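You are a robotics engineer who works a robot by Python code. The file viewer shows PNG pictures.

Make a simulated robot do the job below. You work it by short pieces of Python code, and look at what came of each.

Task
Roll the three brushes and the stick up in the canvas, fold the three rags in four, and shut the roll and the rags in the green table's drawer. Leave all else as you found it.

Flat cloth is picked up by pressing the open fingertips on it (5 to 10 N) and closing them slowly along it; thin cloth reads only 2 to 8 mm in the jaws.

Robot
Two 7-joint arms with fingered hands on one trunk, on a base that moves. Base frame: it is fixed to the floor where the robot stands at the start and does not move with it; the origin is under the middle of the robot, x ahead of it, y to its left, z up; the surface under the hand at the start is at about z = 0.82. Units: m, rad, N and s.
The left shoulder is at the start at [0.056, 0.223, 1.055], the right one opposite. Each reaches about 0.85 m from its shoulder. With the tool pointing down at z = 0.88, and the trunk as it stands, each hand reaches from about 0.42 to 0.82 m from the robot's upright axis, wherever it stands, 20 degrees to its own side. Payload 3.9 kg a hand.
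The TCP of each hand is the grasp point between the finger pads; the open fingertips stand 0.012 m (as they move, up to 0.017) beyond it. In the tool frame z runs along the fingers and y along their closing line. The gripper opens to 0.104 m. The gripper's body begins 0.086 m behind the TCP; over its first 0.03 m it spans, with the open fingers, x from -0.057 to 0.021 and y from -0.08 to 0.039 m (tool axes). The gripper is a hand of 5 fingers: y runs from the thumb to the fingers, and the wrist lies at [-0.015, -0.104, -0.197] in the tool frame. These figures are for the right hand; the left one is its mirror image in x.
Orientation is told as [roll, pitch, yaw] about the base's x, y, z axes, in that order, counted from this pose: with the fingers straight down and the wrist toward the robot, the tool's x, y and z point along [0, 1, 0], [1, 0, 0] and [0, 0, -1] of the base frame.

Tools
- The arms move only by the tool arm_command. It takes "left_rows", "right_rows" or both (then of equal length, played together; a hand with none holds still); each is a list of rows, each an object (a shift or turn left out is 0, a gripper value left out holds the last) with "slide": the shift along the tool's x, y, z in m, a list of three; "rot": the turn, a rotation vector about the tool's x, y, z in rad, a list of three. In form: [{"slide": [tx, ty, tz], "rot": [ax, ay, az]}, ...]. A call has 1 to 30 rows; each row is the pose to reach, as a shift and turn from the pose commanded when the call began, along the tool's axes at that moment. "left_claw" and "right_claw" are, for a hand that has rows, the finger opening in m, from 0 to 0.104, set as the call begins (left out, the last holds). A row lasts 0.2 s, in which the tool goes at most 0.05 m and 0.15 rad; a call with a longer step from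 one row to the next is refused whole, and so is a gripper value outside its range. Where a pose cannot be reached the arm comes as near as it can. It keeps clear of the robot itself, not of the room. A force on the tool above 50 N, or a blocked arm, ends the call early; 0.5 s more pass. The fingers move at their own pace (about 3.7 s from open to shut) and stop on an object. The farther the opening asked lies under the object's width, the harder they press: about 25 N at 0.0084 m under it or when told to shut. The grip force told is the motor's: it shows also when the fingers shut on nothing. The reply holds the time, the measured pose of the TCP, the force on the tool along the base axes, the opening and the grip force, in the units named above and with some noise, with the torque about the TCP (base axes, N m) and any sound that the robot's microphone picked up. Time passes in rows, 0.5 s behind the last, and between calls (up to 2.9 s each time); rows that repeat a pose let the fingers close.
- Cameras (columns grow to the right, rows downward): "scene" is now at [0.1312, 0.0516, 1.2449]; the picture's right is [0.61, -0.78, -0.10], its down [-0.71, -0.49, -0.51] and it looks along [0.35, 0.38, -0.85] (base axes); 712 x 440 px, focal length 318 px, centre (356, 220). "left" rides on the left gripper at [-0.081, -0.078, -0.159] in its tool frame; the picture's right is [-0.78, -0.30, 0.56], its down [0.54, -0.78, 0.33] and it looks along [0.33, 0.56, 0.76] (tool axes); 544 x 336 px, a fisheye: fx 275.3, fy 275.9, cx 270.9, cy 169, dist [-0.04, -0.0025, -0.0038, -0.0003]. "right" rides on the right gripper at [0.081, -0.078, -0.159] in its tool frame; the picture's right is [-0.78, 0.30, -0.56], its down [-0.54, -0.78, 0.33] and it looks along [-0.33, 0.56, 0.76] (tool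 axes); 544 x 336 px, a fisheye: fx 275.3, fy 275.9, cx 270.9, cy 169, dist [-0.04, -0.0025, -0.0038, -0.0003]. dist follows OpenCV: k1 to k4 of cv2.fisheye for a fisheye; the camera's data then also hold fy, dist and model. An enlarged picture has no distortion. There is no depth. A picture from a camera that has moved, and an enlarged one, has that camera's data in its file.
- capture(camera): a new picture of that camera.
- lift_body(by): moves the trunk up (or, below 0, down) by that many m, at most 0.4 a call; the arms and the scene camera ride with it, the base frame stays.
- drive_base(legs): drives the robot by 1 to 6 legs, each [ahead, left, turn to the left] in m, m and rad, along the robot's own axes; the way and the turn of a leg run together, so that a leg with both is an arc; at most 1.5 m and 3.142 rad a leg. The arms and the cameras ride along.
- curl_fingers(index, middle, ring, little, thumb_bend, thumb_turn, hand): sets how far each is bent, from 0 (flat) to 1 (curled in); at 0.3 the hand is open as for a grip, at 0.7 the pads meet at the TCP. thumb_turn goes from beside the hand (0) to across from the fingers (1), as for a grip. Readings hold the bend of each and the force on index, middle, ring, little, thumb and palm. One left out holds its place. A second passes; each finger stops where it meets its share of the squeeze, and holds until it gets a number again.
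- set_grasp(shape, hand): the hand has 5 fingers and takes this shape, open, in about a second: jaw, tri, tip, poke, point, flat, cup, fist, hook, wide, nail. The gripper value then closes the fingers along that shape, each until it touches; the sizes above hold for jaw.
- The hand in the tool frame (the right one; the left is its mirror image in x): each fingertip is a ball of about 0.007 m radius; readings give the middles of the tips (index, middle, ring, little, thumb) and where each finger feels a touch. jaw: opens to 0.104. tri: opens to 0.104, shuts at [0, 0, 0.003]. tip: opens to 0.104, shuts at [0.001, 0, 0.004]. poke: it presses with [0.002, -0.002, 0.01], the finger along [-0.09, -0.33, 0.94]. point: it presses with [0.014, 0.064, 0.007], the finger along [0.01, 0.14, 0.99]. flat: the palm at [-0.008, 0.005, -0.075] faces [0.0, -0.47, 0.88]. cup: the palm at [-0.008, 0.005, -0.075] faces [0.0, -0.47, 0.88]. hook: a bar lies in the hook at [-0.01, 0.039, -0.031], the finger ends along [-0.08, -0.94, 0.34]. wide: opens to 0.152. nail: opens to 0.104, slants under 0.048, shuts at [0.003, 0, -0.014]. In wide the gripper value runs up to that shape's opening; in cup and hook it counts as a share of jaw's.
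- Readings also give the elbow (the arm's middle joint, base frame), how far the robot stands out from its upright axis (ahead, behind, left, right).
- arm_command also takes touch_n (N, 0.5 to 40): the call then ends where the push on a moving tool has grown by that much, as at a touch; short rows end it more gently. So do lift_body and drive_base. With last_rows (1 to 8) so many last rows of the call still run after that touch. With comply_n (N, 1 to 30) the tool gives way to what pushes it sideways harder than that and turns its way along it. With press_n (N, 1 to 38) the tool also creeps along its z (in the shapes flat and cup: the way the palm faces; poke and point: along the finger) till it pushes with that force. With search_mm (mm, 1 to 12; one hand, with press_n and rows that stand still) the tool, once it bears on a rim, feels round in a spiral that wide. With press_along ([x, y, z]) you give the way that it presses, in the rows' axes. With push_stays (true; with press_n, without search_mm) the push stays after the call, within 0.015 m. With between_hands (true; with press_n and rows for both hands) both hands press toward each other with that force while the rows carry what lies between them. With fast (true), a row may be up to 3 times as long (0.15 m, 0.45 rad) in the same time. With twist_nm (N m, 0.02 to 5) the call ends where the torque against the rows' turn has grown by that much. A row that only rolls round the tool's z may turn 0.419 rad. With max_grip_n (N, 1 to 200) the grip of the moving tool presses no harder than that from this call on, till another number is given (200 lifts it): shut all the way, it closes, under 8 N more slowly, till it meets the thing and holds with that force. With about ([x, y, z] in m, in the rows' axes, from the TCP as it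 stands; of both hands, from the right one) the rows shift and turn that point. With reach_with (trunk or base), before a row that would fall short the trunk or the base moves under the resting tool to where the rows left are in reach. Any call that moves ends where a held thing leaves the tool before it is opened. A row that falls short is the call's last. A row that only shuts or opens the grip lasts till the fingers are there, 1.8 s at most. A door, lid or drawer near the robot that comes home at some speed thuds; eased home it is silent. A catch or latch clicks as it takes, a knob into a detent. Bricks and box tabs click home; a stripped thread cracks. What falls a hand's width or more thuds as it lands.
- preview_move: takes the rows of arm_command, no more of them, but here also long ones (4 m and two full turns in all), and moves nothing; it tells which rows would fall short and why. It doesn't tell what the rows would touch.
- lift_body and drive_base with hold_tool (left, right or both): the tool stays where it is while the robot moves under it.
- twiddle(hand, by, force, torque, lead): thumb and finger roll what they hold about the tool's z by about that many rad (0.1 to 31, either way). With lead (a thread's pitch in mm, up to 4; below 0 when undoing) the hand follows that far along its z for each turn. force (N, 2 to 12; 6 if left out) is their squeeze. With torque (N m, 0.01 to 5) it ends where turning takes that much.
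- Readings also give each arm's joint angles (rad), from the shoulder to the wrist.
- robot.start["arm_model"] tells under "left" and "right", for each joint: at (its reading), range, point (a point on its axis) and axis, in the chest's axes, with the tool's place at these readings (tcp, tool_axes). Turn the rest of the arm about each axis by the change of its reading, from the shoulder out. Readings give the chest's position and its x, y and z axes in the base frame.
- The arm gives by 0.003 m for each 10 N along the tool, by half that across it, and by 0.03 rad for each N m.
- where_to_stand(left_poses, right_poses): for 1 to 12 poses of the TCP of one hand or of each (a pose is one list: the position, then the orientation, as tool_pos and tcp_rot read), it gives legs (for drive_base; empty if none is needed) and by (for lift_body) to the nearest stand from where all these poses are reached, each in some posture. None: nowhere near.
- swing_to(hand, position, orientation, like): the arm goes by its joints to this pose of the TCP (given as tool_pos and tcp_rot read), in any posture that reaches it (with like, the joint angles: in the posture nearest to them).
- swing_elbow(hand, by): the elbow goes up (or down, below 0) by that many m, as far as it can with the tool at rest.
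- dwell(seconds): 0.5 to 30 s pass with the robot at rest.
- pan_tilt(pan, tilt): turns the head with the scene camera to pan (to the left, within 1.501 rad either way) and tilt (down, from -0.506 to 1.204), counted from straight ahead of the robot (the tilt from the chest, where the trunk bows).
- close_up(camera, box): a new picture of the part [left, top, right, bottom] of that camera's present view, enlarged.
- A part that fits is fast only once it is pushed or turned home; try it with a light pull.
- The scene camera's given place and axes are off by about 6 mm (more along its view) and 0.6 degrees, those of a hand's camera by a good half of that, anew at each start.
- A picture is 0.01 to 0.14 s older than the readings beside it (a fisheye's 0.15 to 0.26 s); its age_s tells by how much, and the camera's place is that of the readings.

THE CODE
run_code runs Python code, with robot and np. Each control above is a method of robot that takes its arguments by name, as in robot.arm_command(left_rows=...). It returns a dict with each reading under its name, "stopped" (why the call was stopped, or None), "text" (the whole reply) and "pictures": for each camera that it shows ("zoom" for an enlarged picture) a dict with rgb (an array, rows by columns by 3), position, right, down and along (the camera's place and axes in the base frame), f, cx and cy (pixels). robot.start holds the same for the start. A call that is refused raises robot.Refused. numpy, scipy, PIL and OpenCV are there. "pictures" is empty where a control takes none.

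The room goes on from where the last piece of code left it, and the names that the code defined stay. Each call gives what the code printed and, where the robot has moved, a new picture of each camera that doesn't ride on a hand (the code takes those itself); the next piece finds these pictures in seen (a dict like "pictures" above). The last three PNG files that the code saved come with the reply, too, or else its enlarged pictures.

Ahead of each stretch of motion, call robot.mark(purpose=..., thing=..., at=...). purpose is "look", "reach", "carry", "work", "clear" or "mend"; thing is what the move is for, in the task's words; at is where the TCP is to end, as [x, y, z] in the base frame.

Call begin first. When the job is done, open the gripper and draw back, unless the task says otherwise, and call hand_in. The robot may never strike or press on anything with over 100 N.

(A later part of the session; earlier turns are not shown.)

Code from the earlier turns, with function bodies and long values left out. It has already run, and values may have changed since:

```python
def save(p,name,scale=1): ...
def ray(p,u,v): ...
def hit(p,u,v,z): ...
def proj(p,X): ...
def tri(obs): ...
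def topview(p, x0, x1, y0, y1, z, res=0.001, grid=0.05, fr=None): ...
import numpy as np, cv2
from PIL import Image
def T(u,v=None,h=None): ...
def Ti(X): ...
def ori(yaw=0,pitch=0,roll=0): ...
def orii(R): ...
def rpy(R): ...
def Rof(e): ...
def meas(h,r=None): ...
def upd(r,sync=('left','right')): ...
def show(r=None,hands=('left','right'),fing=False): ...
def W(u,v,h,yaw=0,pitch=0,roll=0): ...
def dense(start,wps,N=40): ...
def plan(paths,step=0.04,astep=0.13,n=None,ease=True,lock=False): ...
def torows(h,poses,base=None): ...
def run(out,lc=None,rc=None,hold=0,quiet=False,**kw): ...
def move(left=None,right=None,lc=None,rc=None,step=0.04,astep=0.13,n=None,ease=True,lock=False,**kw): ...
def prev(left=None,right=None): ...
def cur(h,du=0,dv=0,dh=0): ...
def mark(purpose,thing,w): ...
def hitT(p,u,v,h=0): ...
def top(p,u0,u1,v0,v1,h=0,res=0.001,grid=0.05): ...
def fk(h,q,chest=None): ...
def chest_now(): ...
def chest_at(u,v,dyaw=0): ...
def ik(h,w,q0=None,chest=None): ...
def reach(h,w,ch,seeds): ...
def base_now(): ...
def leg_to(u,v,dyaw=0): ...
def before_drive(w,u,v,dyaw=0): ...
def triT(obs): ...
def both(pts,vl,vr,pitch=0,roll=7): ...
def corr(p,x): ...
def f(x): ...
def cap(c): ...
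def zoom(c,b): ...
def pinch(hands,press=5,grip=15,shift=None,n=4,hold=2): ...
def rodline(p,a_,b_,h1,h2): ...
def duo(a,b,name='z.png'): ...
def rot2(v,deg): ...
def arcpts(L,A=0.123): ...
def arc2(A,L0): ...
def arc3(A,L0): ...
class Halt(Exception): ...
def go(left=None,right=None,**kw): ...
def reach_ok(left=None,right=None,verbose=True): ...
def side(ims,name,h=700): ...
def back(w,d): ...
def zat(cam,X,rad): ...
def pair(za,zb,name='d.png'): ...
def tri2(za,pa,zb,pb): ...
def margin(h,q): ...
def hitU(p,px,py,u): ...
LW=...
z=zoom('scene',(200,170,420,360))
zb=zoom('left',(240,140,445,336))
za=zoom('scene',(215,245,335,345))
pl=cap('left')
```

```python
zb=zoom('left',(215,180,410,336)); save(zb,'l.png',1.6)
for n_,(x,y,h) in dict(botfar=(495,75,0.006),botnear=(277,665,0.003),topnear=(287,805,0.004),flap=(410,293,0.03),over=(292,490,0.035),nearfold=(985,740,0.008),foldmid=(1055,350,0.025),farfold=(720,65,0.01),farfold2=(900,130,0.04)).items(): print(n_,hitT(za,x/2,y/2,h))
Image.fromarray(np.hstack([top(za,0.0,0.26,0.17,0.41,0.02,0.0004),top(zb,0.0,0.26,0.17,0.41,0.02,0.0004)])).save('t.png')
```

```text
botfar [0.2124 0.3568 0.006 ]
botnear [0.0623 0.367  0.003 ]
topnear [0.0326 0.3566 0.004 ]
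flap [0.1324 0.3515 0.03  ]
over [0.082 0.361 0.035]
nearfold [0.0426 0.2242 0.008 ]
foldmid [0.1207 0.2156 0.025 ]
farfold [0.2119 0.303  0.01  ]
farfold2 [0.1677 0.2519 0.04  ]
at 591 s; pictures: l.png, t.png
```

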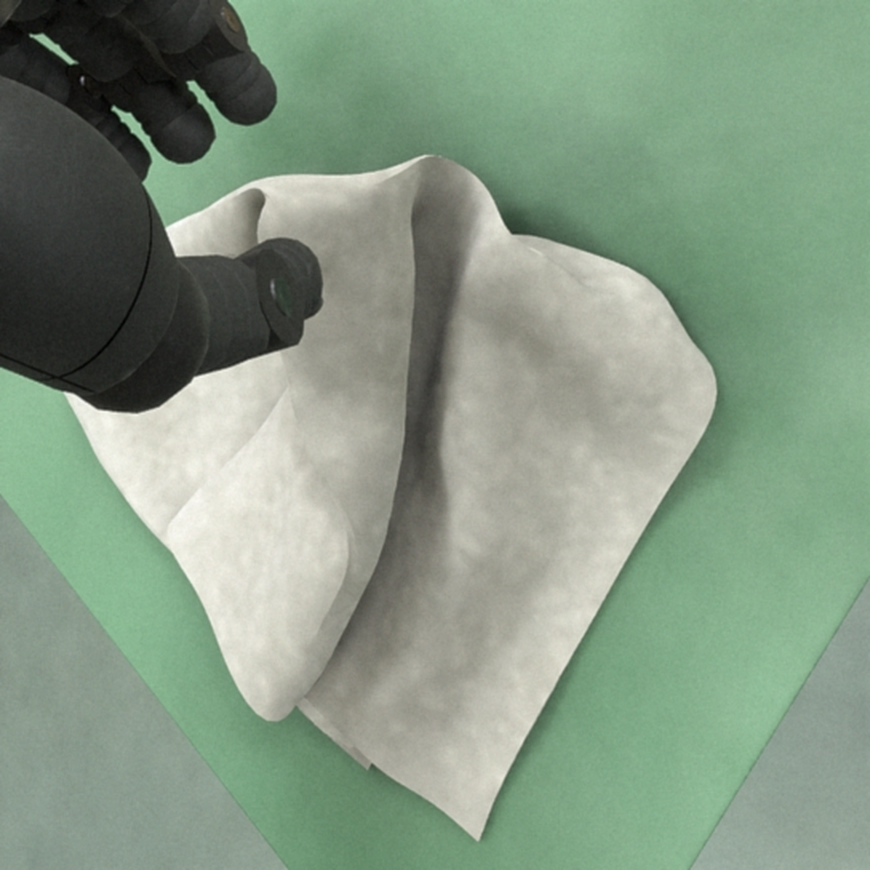

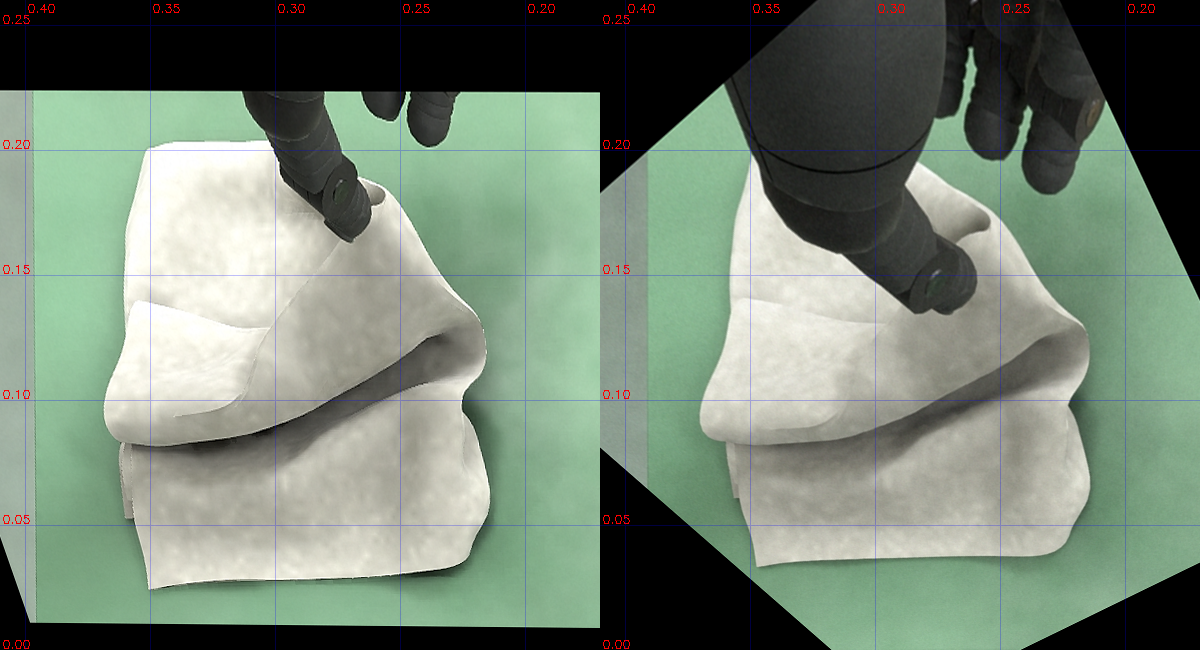

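```python
w=W(0.1295,0.333,0.0265,-3,40,0)
mark('mend','the white rag',w)
r=go(left=[W(0.15,0.32,0.075,-10,30,0),W(0.142,0.333,0.04,-3,40,0),W(0.138,0.333,0.0275,-3,40,0),w],lc=0.026,step=0.025)
show(hands=['left'],fing=True)
a=zat('left',(0.13,0.33,0.02),60)
r=move(left=[cur('left')],lc=0.0,max_grip_n=15,n=1,hold=2,ease=False)
b=zat('left',(0.13,0.33,0.02),60)
r=go(left=[W(0.15,0.333,0.036,-3,40,0),W(0.175,0.334,0.034,-3,40,0)],step=0.015)
Image.fromarray(np.hstack([a['rgb'],b['rgb']])).save('d.png')
za=zoom('scene',(205,235,335,345)); save(za,'z.png',2)
save(cap('left'),'l.png',2)
```

```text
left uvh [0.129  0.3336 0.0272] ypr [-2.9 40.3  0. ] F [-0.1  0.6  1.3] w 0.0255 gf 0.1 ff [0.0, 0.1, 0.0, 0.0, 0.0, 0.1] q [ 1.77  0.61 -1.97  1.48  1.75 -1.3   0.78]
  > left joints allow a turn about the tool's z of: [1.745, -1.745]
left uvh [0.129  0.3336 0.0272] ypr [-2.9 40.3  0. ] F [-0.1  0.6  1.3] w 0.0255 gf 0.1 ff [0.0, 0.1, 0.0, 0.0, 0.0, 0.1] q [ 1.77  0.61 -1.97  1.48  1.75 -1.3   0.78]
  tips [[0.1415, 0.3259, 0.0116], [0.1416, 0.3443, 0.011], [0.1455, 0.3598, 0.0148], [0.1564, 0.3744, 0.022], [0.1106, 0.334, 0.0386]] bend [0.6, 0.6, 0.6, 0.6, 0.6, 1.0]
  > left joints allow a turn about the tool's z of: [1.745, -1.745]
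left uvh [0.1292 0.3335 0.027 ] ypr [-2.9 40.3  0. ] F [-0.1  0.7  0.7] w 0.0 gf 14.6 ff [0.0, 0.0, 0.0, 0.0, 0.1, 0.1] q [ 1.77  0.61 -1.97  1.48  1.75 -1.3   0.77]
  > left joints allow a turn about the tool's z of: [1.745, -1.745]
left uvh [0.1751 0.3338 0.0332] ypr [-2.9 40.  -0. ] F [0.2 1.1 0.9] w 0.0 gf 15.1 ff [0.0, 0.1, 0.1, 0.0, 0.0, 0.0] q [ 1.74  0.51 -1.96  1.24  1.8  -1.33  0.64]
  > left joints allow a turn about the tool's z of: [1.396, -1.571]
at 599 s; pictures: scene, d.png, z.png, l.png
```

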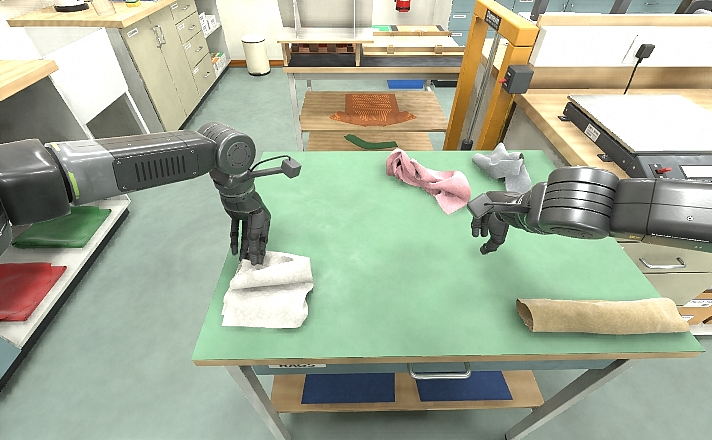

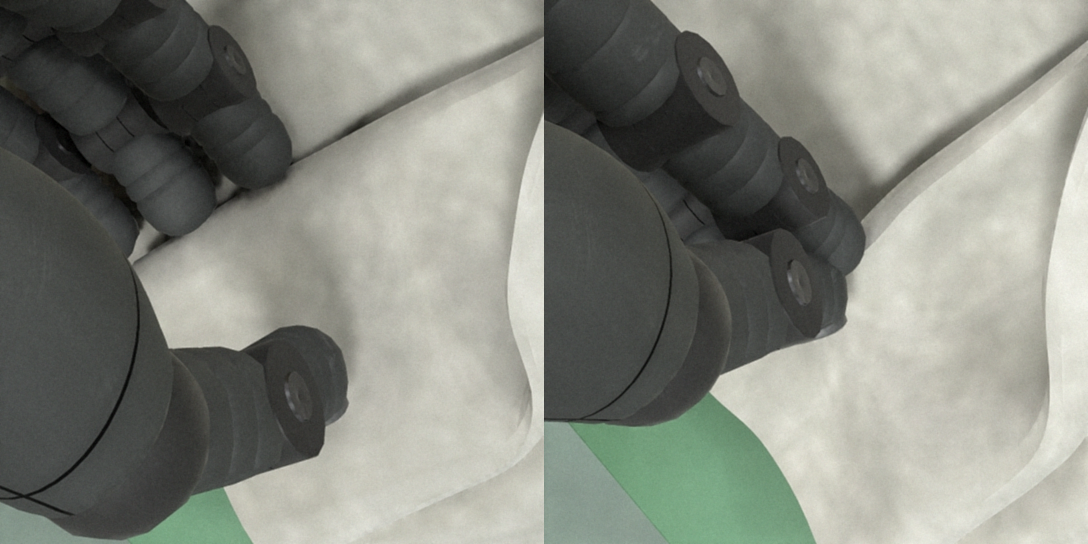

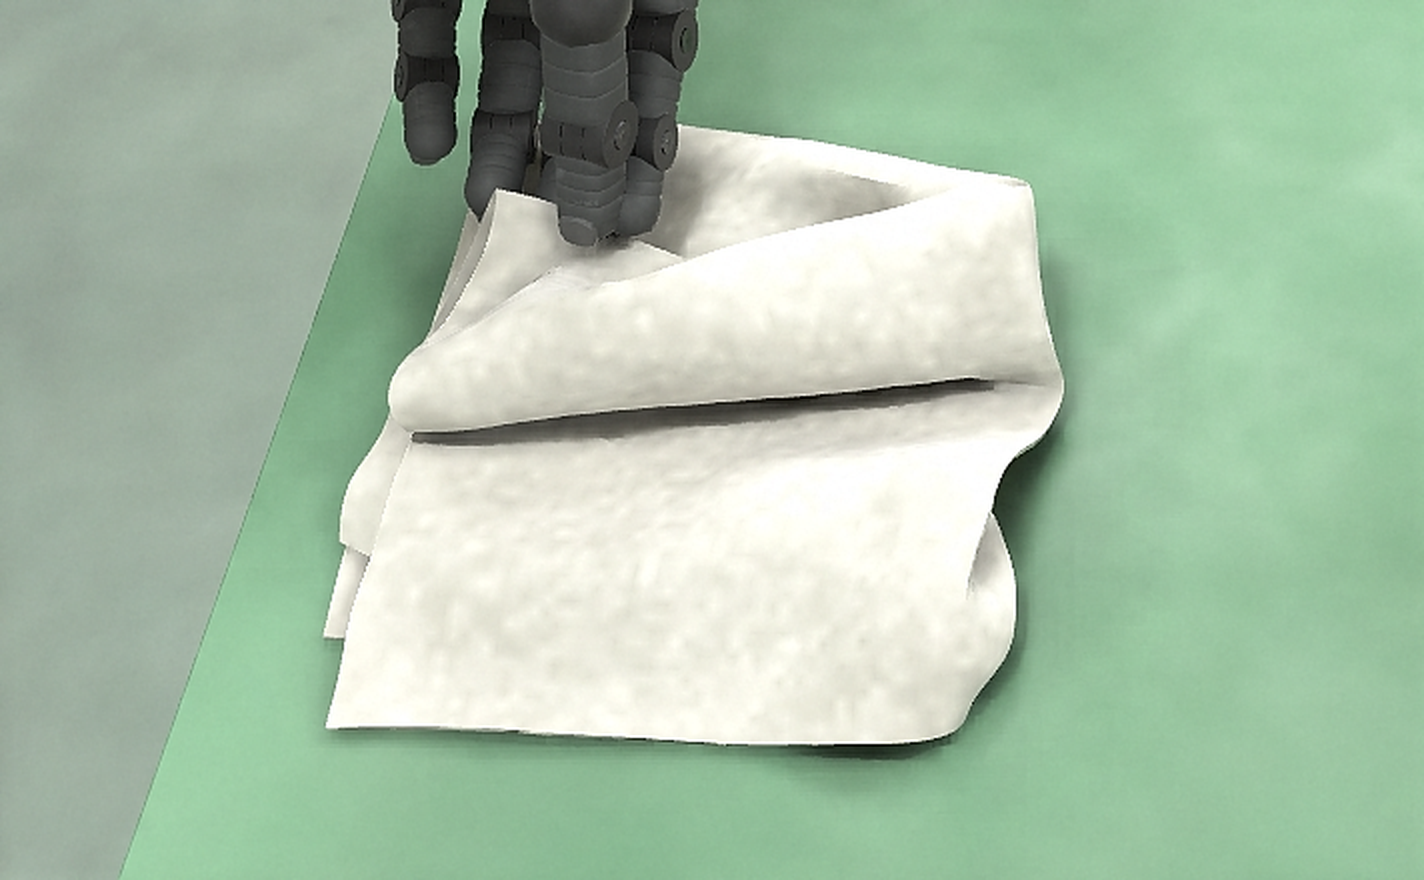

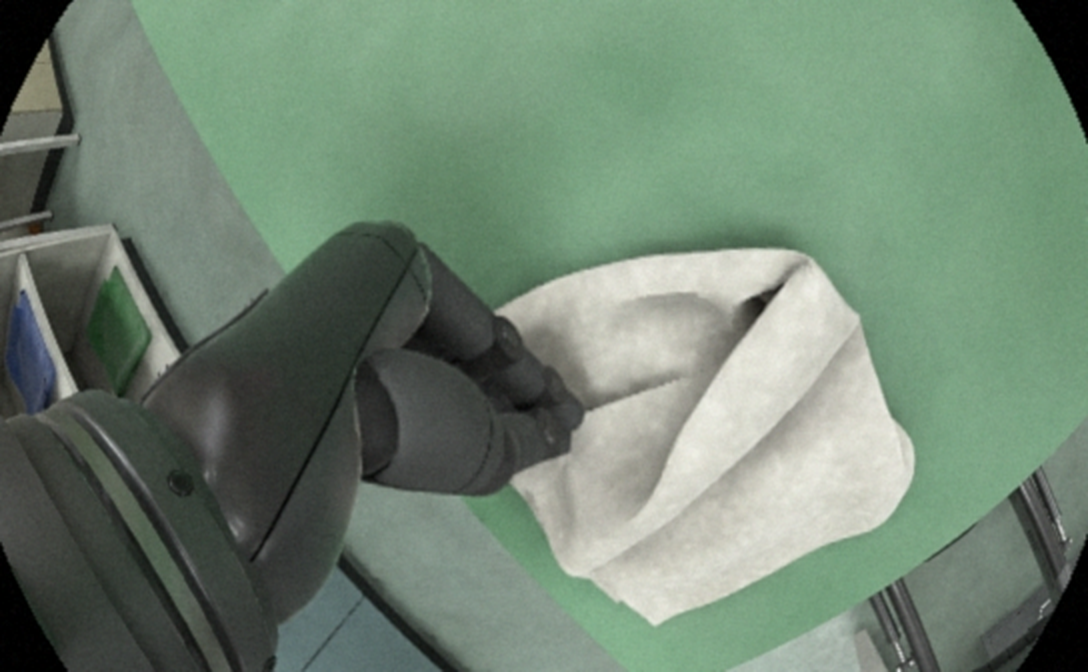

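```python
r=go(left=[W(0.18,0.336,0.06,-3,35,0),W(0.195,0.338,0.085,-3,30,0)],step=0.015)
za=zoom('scene',(205,215,335,345)); save(za,'z.png',2)
save(cap('left'),'l.png',2)
```

```text
left uvh [0.1948 0.3383 0.0854] ypr [-3.  30.   0.2] F [-0.4  1.2  0.6] w 0.0 gf 3.1 ff [0.0, 0.0, 0.0, 0.0, 0.0, 0.0] q [ 1.86  0.58 -1.94  1.36  1.72 -1.28  0.7 ]
  > left joints allow a turn about the tool's z of: [1.571, -1.745]
at 605 s; pictures: scene, z.png, l.png
```

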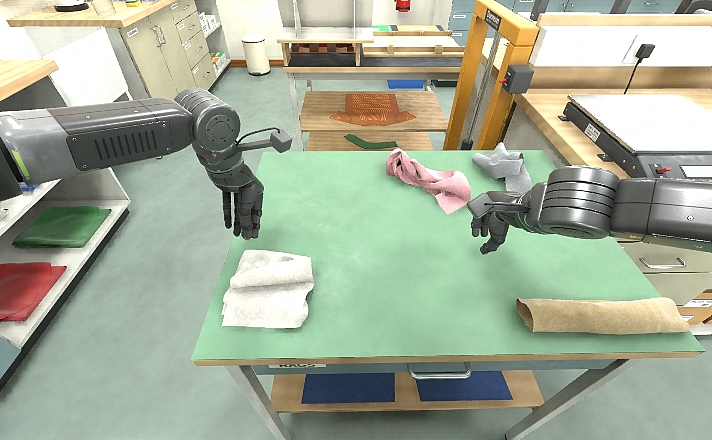

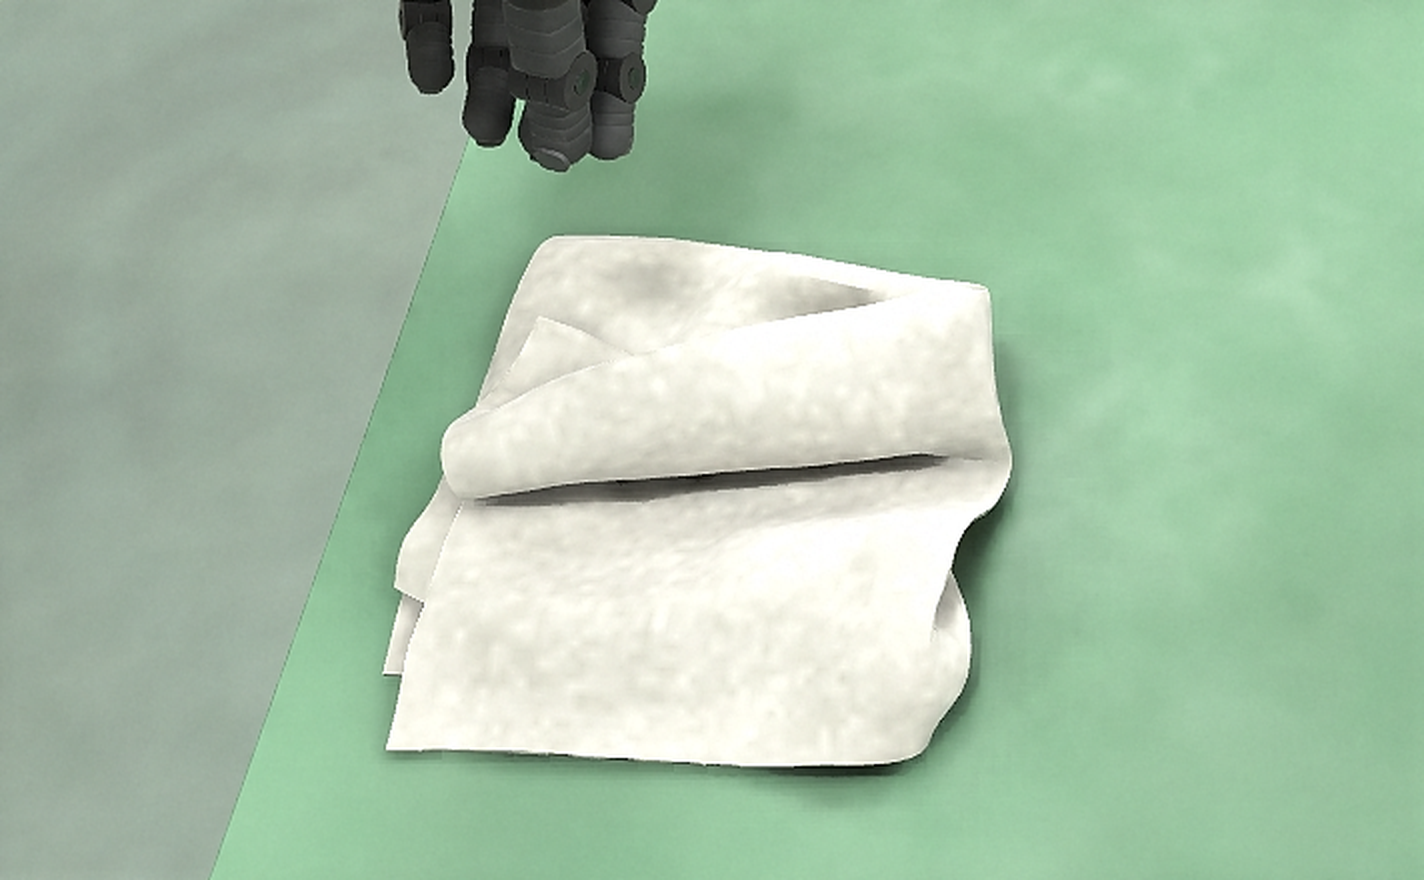

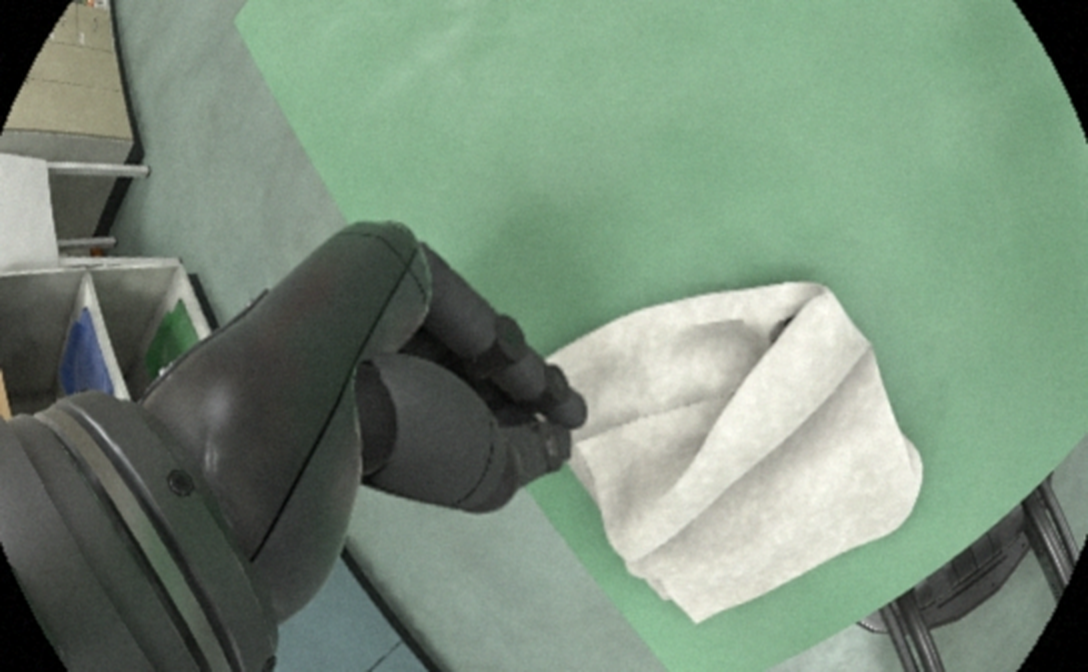

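```python
zb=zoom('left',(265,135,470,320)); save(zb,'l.png',1.6)
Image.fromarray(np.hstack([top(za,0.02,0.26,0.18,0.41,0.01,0.0004),top(zb,0.02,0.26,0.18,0.41,0.01,0.0004)])).save('t.png')
```

```text
at 607 s; pictures: l.png, t.png
```

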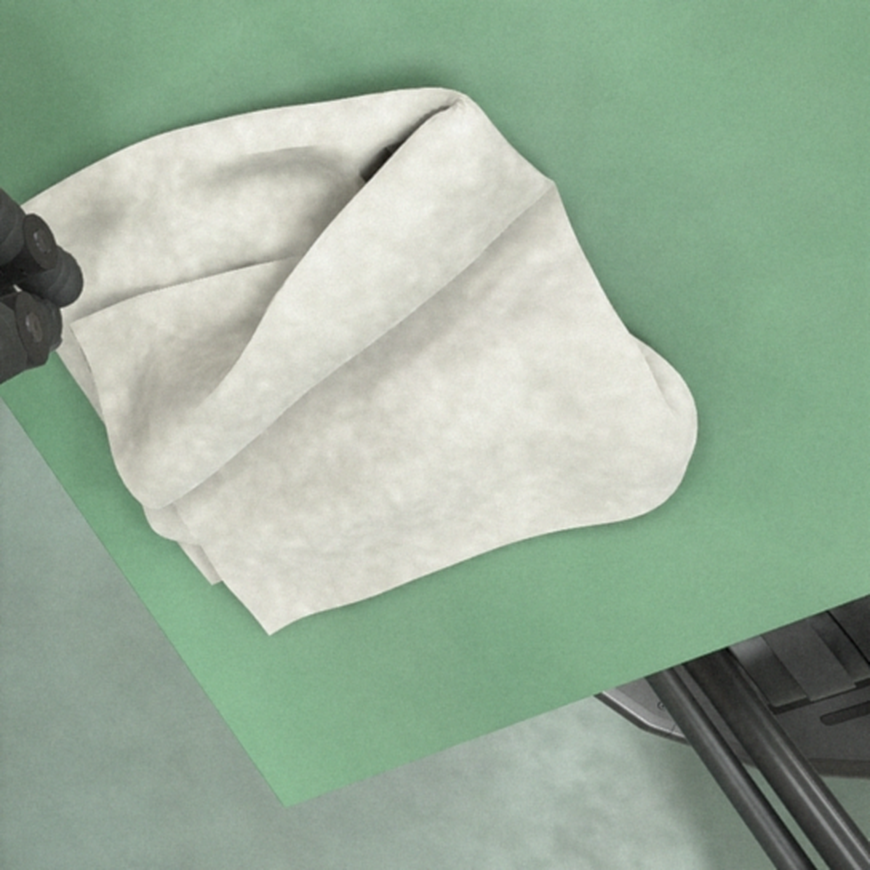

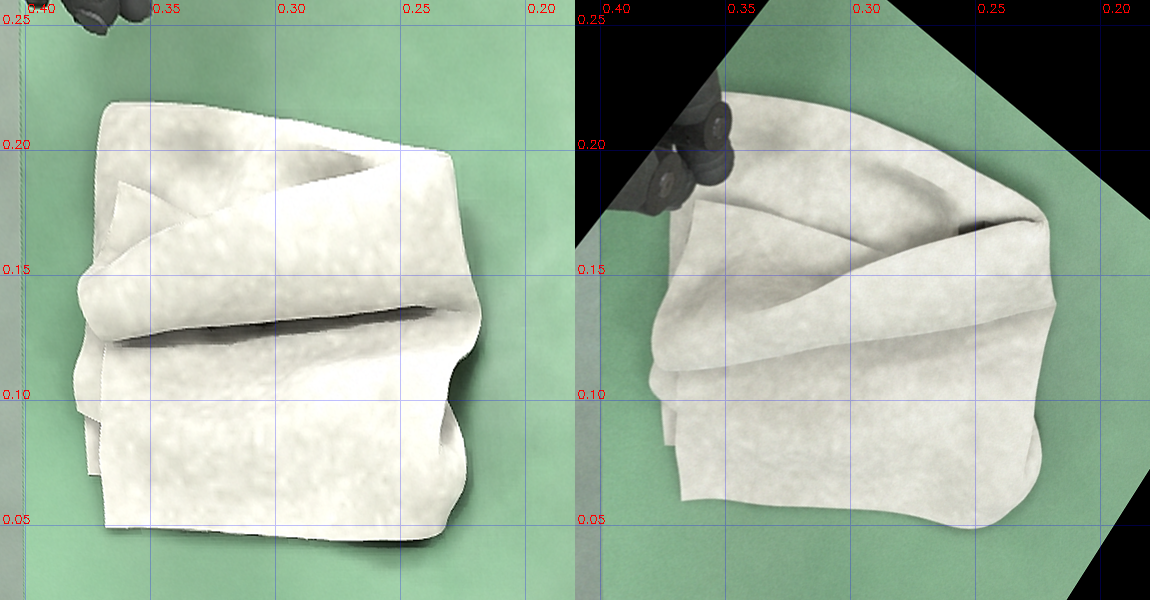

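```python
w=W(0.1275,0.324,0.0235,-4,0,0)
mark('mend','the white rag',w)
r=go(left=[W(0.135,0.326,0.055,-4,5,0),w],lc=0.05,step=0.02)
show(hands=['left'],fing=True)
r=move(left=[cur('left')],n=1,hold=1,press_n=3,quiet=True)
show(hands=['left'],fing=True)
r=move(left=[cur('left',0.0255,-0.002,0)],n=9,ease=False,hold=1,press_n=3,lc=0.101)
mark('clear','the white rag',W(0.17,0.32,0.08))
r=go(left=[cur('left',0.005,0,0.03),W(0.19,0.335,0.085,-4,15,0)],step=0.03)
za=zoom('scene',(205,215,335,345)); save(za,'z.png',2)
save(cap('left'),'l.png',2)
```

```text
left uvh [0.1268 0.3238 0.0228] ypr [-4.  -0.2 -0.1] F [0.1 0.7 0.8] w 0.0512 gf 0.1 ff [0.0, 0.0, 0.0, 0.0, 0.1, 0.1] q [ 1.82  0.84 -2.1   2.11  0.74 -1.03  1.54]
  > left joints allow a turn about the tool's z of: [0.698, -1.92]
left uvh [0.1268 0.3238 0.0228] ypr [-4.  -0.2 -0.1] F [0.1 0.7 0.8] w 0.0512 gf 0.1 ff [0.0, 0.0, 0.0, 0.0, 0.1, 0.1] q [ 1.82  0.84 -2.1   2.11  0.74 -1.03  1.54]
  tips [[0.1585, 0.3161, 0.0186], [0.1591, 0.3328, 0.0183], [0.1608, 0.3481, 0.023], [0.1649, 0.3622, 0.0346], [0.0932, 0.3267, 0.0196]] bend [0.51, 0.51, 0.51, 0.51, 0.5, 1.0]
  > left joints allow a turn about the tool's z of: [0.698, -1.92]
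left uvh [0.1264 0.3234 0.0215] ypr [-4.  -0.1 -0.1] F [0.2 0.8 1.1] w 0.0512 gf 0.0 ff [0.0, 0.0, 0.1, 0.0, 0.0, 0.1] q [ 1.82  0.83 -2.1   2.11  0.74 -1.03  1.54]
  tips [[0.1581, 0.3157, 0.0173], [0.1588, 0.3323, 0.0169], [0.1604, 0.3477, 0.0217], [0.1646, 0.3617, 0.0333], [0.0929, 0.3263, 0.0183]] bend [0.51, 0.51, 0.51, 0.51, 0.5, 1.0]
  > left joints allow a turn about the tool's z of: [0.698, -1.92]
left uvh [0.1523 0.3211 0.0165] ypr [-4.  -0.1 -0.1] F [0.2 0.7 0.6] w 0.0952 gf 0.0 ff [0.0, 0.1, 0.0, 0.1, 0.1, 0.1] q [ 1.79  0.79 -2.08  2.    0.78 -0.99  1.5 ]
  > left joints allow a turn about the tool's z of: [0.698, -2.094]
left uvh [0.1897 0.3354 0.0842] ypr [-4.1 14.9 -0.1] F [0.2 1.2 0.6] w 0.0952 gf 0.0 ff [0.1, 0.0, 0.0, 0.1, 0.0, 0.1] q [ 1.94  0.7  -2.02  1.68  1.45 -1.06  0.96]
  > left joints allow a turn about the tool's z of: [2.094, -2.094]
at 614 s; pictures: scene, z.png, l.png
```

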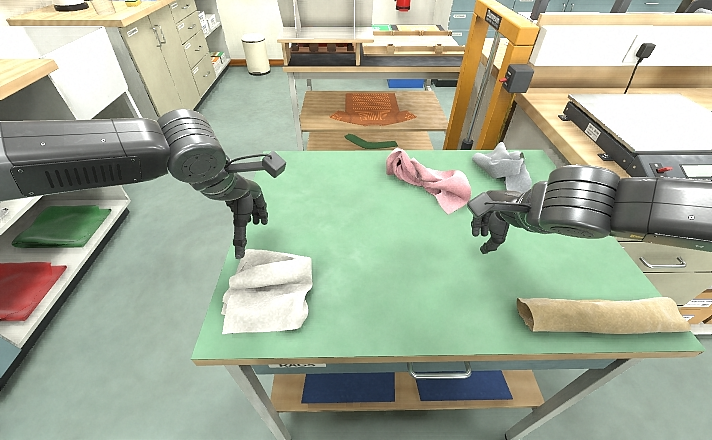

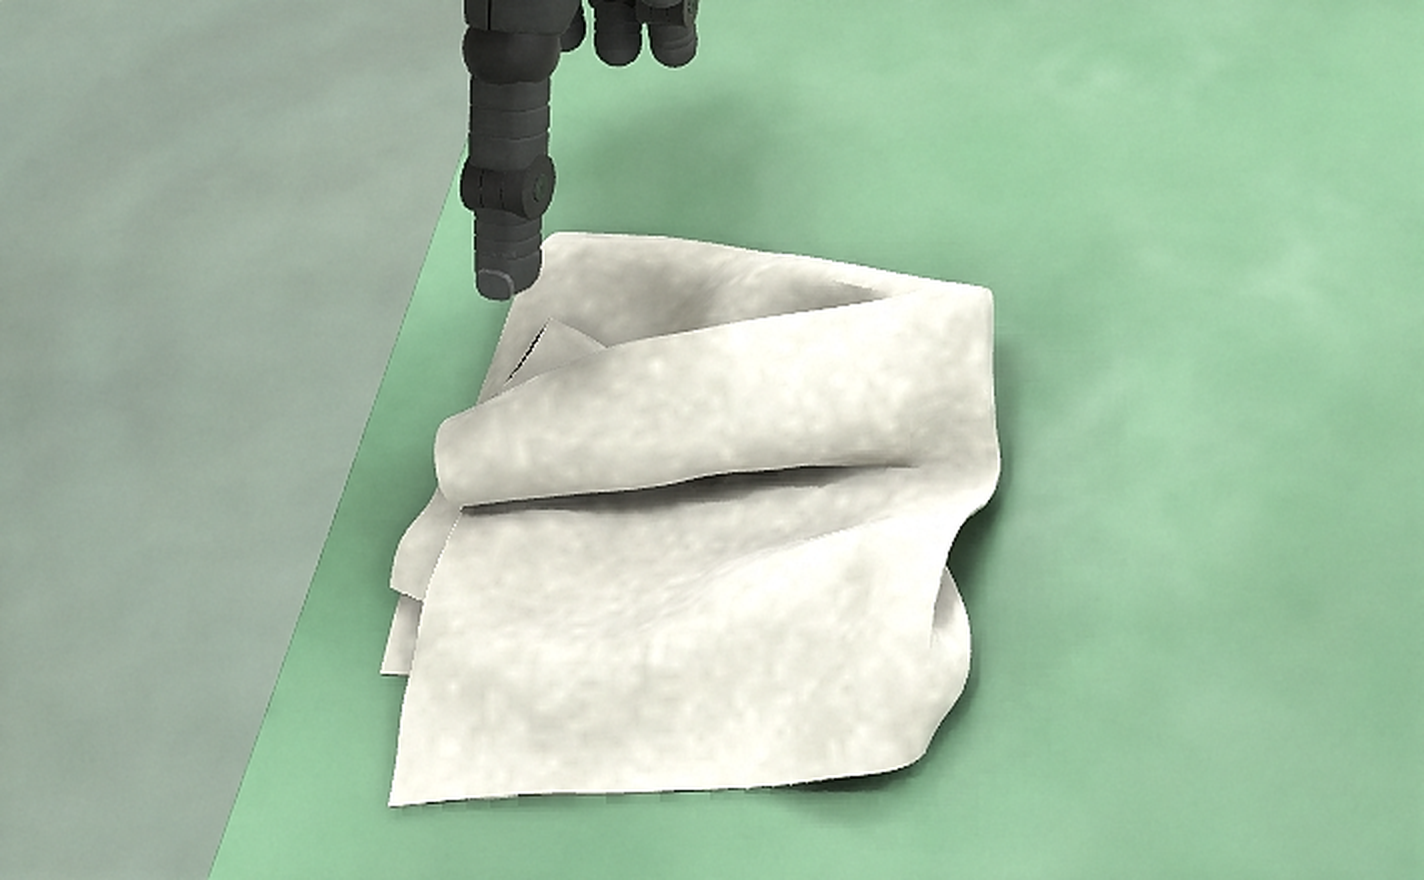

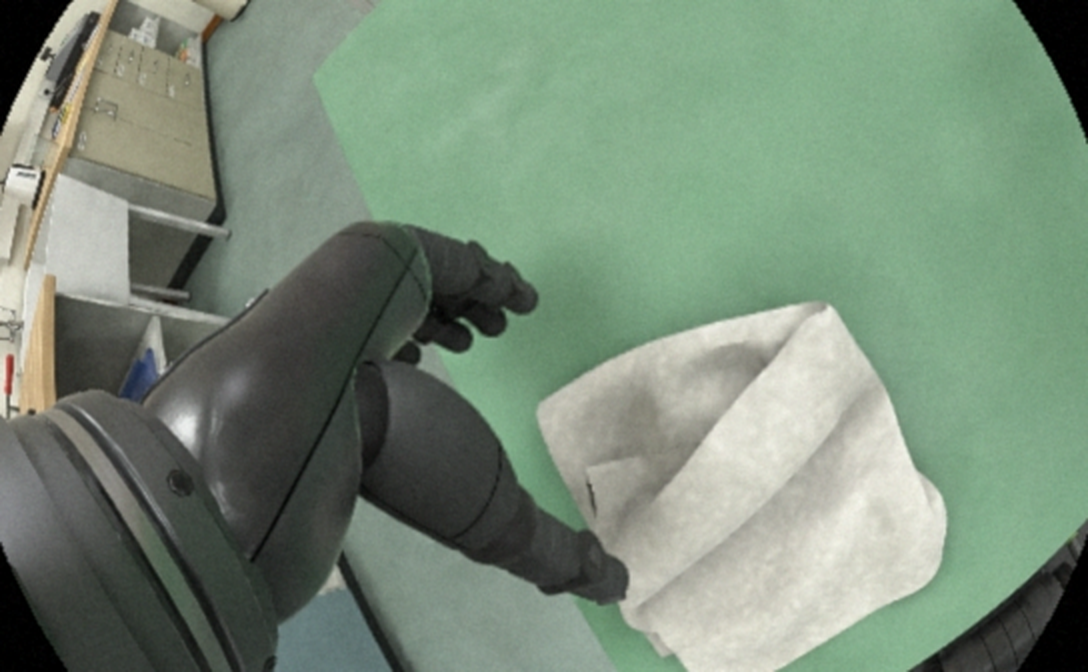

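```python
zb=zoom('left',(260,140,480,336)); save(zb,'l.png',1.6)
Image.fromarray(np.hstack([top(za,0.02,0.26,0.18,0.41,0.01,0.0004),top(zb,0.02,0.26,0.18,0.41,0.01,0.0004)])).save('t.png')
```

```text
at 614 s; pictures: l.png, t.png
```

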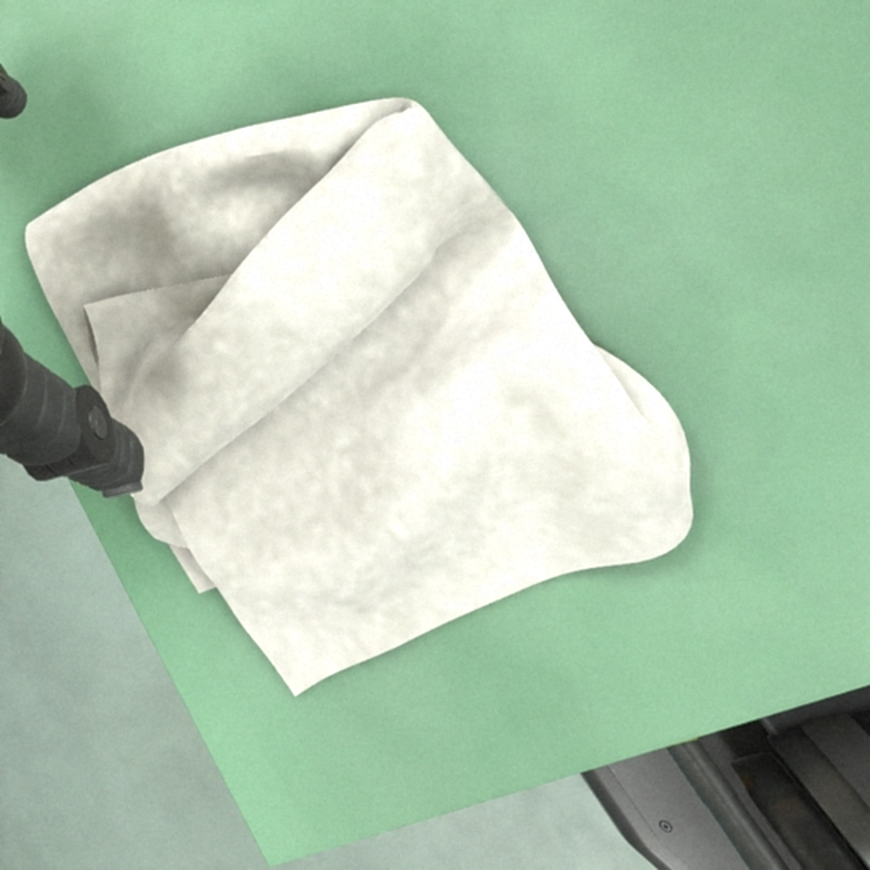

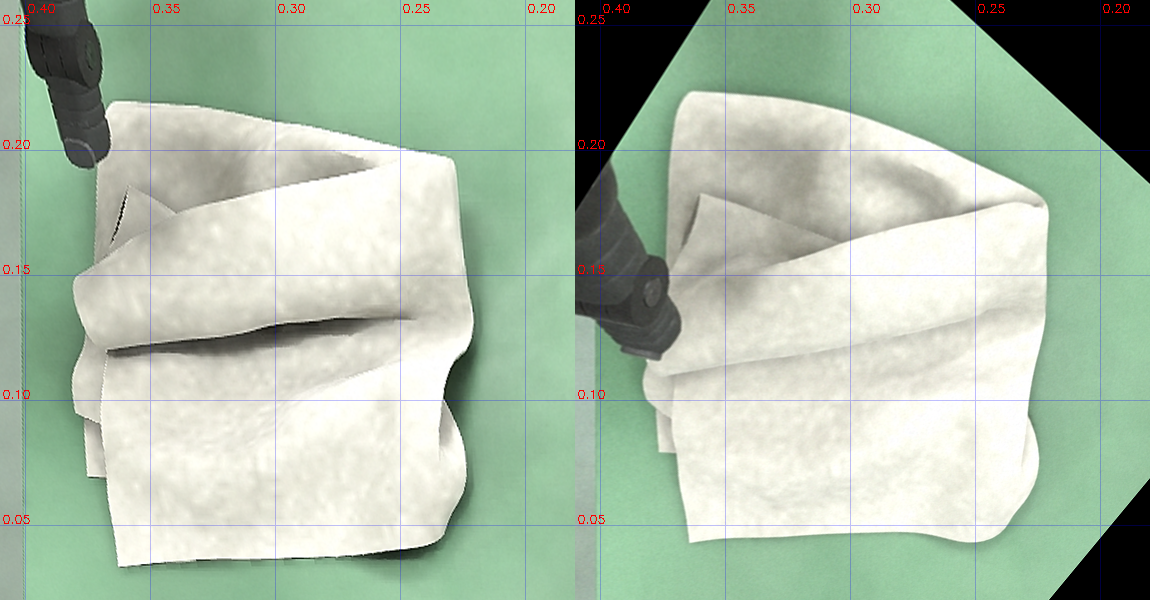

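```python
for y,pi in [(-90,-55),(-90,-65),(-60,-55),(-45,-55),(-70,-45)]:
    for u in (0.055,0.13):
        q,e=ik('left',W(u,0.415,0.004,y,pi,0)); p_,R_,pts=fk('left',q); print(y,pi,u,np.round(q,2),round(e,4),'elbow',Ti(pts[3]),'wrist',Ti(pts[6]))
p=cap('scene')
Image.fromarray(top(p,-0.03,0.26,0.3,0.46,0.0,0.0003)).save('t.png')
```

```text
-90 -55 0.055 [ 1.48  1.   -2.36  1.22  0.43  1.52  0.66] 0.0001 elbow [-0.1232  0.6404  0.2652] wrist [0.0699 0.5815 0.0336]
-90 -55 0.13 [ 1.39  0.77 -2.33  0.81  0.55  1.69  0.79] 0.0002 elbow [-0.0749  0.5902  0.2352] wrist [0.1448 0.5815 0.0337]
-90 -65 0.055 [ 1.31  0.94 -2.26  1.08  0.52  1.71  0.65] 0.0001 elbow [-0.1173  0.6277  0.2309] wrist [0.0699 0.5841 0.0043]
-90 -65 0.13 [ 1.23  0.68 -2.25  0.59  0.69  1.9   0.83] 0.0002 elbow [-0.0718  0.5661  0.1923] wrist [0.1448 0.5841 0.0043]
-60 -55 0.055 [ 1.4   1.3  -2.26  1.66  0.71  1.05  0.37] 0.0001 elbow [-0.2106  0.6854  0.2738] wrist [-0.0153  0.5667  0.0336]
-60 -55 0.13 [ 1.38  1.13 -2.18  1.43  0.75  1.08  0.5 ] 0.0001 elbow [-0.1612  0.6627  0.2598] wrist [0.0597 0.5667 0.0336]
-45 -55 0.055 [ 1.31  1.37 -2.22  1.85  1.04  0.93  0.03] 0.0001 elbow [-0.2362  0.6925  0.2737] wrist [-0.0521  0.5434  0.0336]
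-45 -55 0.13 [ 1.28  1.23 -2.08  1.66  1.04  0.88  0.18] 0.0001 elbow [-0.194   0.6771  0.2578] wrist [0.0228 0.5433 0.0336]
-70 -45 0.055 [ 1.65  1.26 -2.42  1.63  0.46  0.98  0.62] 0.0001 elbow [-0.1948  0.6818  0.2969] wrist [0.0147 0.5694 0.0621]
-70 -45 0.13 [ 1.59  1.06 -2.36  1.37  0.55  1.07  0.7 ] 0.0001 elbow [-0.1366  0.6522  0.2881] wrist [0.0897 0.5694 0.0621]
at 614 s; pictures: t.png
```

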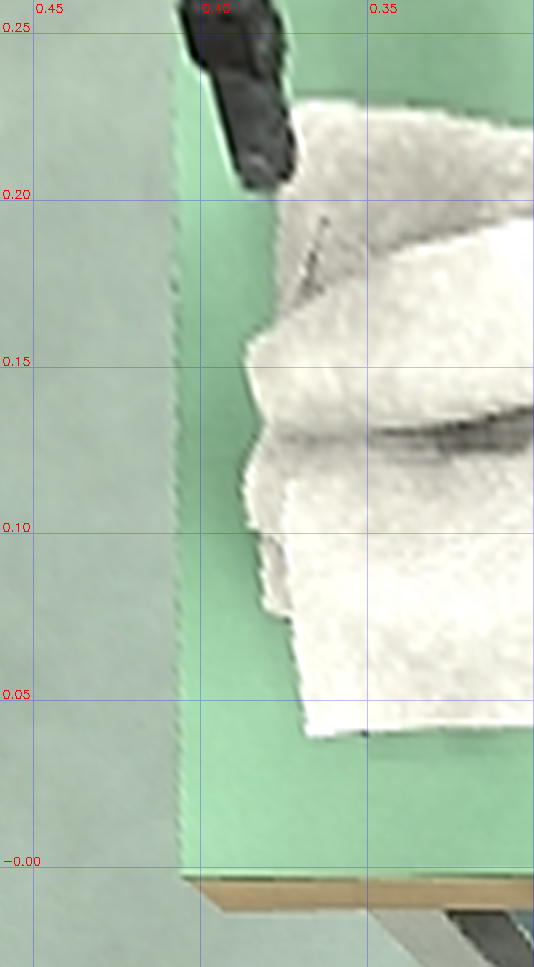

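```python
w=W(0.115,0.285,0.018,0,0,0)
mark('mend','the white rag',w)
r=go(left=[W(0.125,0.29,0.06,0,3,0),W(0.10,0.285,0.03,0,0,0),W(0.098,0.285,0.0165,0,0,0)],lc=0.014,step=0.022)
r=move(left=[cur('left')],n=1,hold=1,press_n=4)
r=move(left=[cur('left',0,0.064,0)],step=0.014,press_n=4)
wl=W(0.03,0.465,0.03,-62,-52,0)
r=go(left=[cur('left',0,0,0.035),W(0.06,0.42,0.07,-30,-25,0),wl],lc=0.05,step=0.035,astep=0.14)
za=zoom('scene',(150,215,310,345)); save(za,'z.png',1.6)
save(cap('left'),'l.png',2)
Image.fromarray(top(za,0.0,0.26,0.24,0.5,0.002,0.0004)).save('t.png')
```

```text
left uvh [0.0986 0.2847 0.017 ] ypr [-0.1  0.2  0.1] F [0.3 0.8 0.8] w 0.013 gf 3.0 ff [0.0, 0.1, 0.0, 0.0, 0.0, 0.1] q [ 1.83  0.69 -2.13  2.17  0.73 -1.17  1.79]
  > left joints allow a turn about the tool's z of: [0.873, -1.571]
left uvh [0.0985 0.2847 0.0155] ypr [-0.1  0.3  0.1] F [0.  0.9 1.5] w 0.0101 gf 0.8 ff [0.0, 0.1, 0.1, 0.1, 0.1, 0.0] q [ 1.82  0.69 -2.13  2.17  0.72 -1.17  1.79]
  > left joints allow a turn about the tool's z of: [0.873, -1.571]
left uvh [0.0983 0.3492 0.0144] ypr [-0.1  0.3  0. ] F [ 0.1 -0.3  3.7] w 0.0101 gf 0.4 ff [0.1, 0.0, 0.0, 0.1, 0.0, 0.0] q [ 1.85  0.91 -2.18  2.2   0.68 -1.07  1.64]
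  > left joints allow a turn about the tool's z of: [0.698, -1.745]
left uvh [0.0297 0.4653 0.0295] ypr [-62.2 -52.    0.3] F [-0.1  0.9  0.3] w 0.0484 gf 0.2 ff [0.0, 0.0, 0.1, 0.0, 0.0, 0.0] q [ 1.03  1.48 -1.75  1.66  0.4   1.05  0.64]
  > left joints allow a turn about the tool's z of: [4.189, -1.396]
at 624 s; pictures: scene, z.png, l.png, t.png
```

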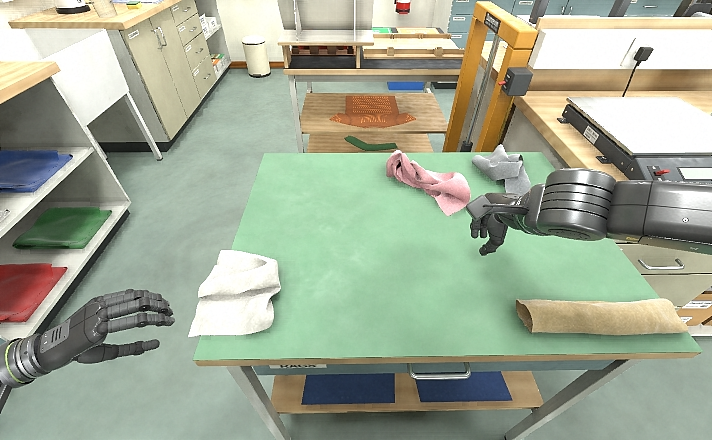

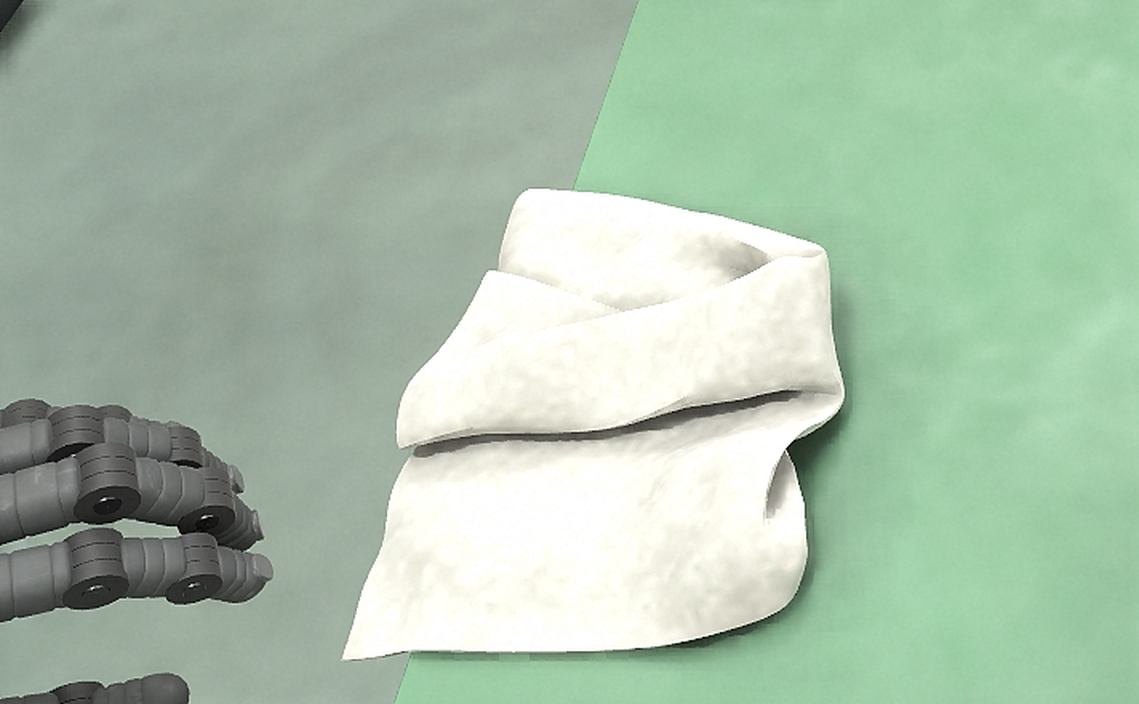

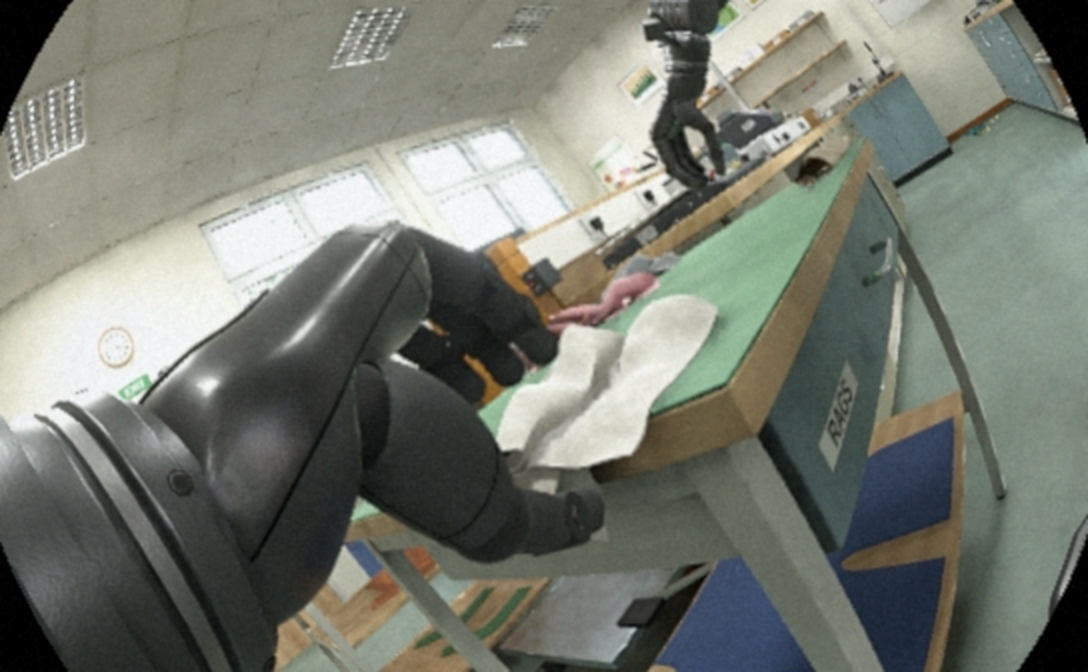

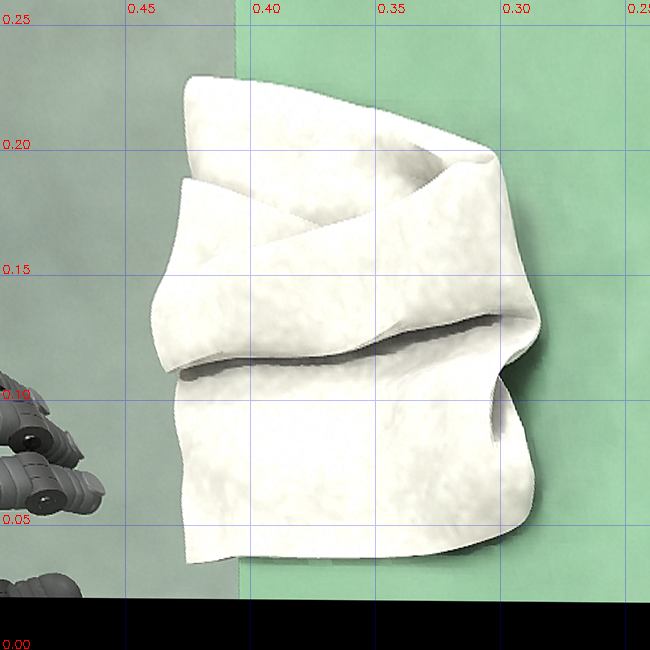

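```python
pl=cap('left'); zb=zoom('left',(235,170,365,290)); save(zb,'l.png',1.6)
print(triT([(za,343/1.6,659/1.6),(pl,632/2,455/2)]))
print(triT([(za,409/1.6,653/1.6),(pl,650/2,412/2)]))
```

```text
(array([ 0.0383,  0.4286, -0.0044]), [0.0003, 0.0003])
(array([0.0371, 0.4054, 0.0022]), [0.0006, 0.0006])
at 624 s; pictures: l.png
```

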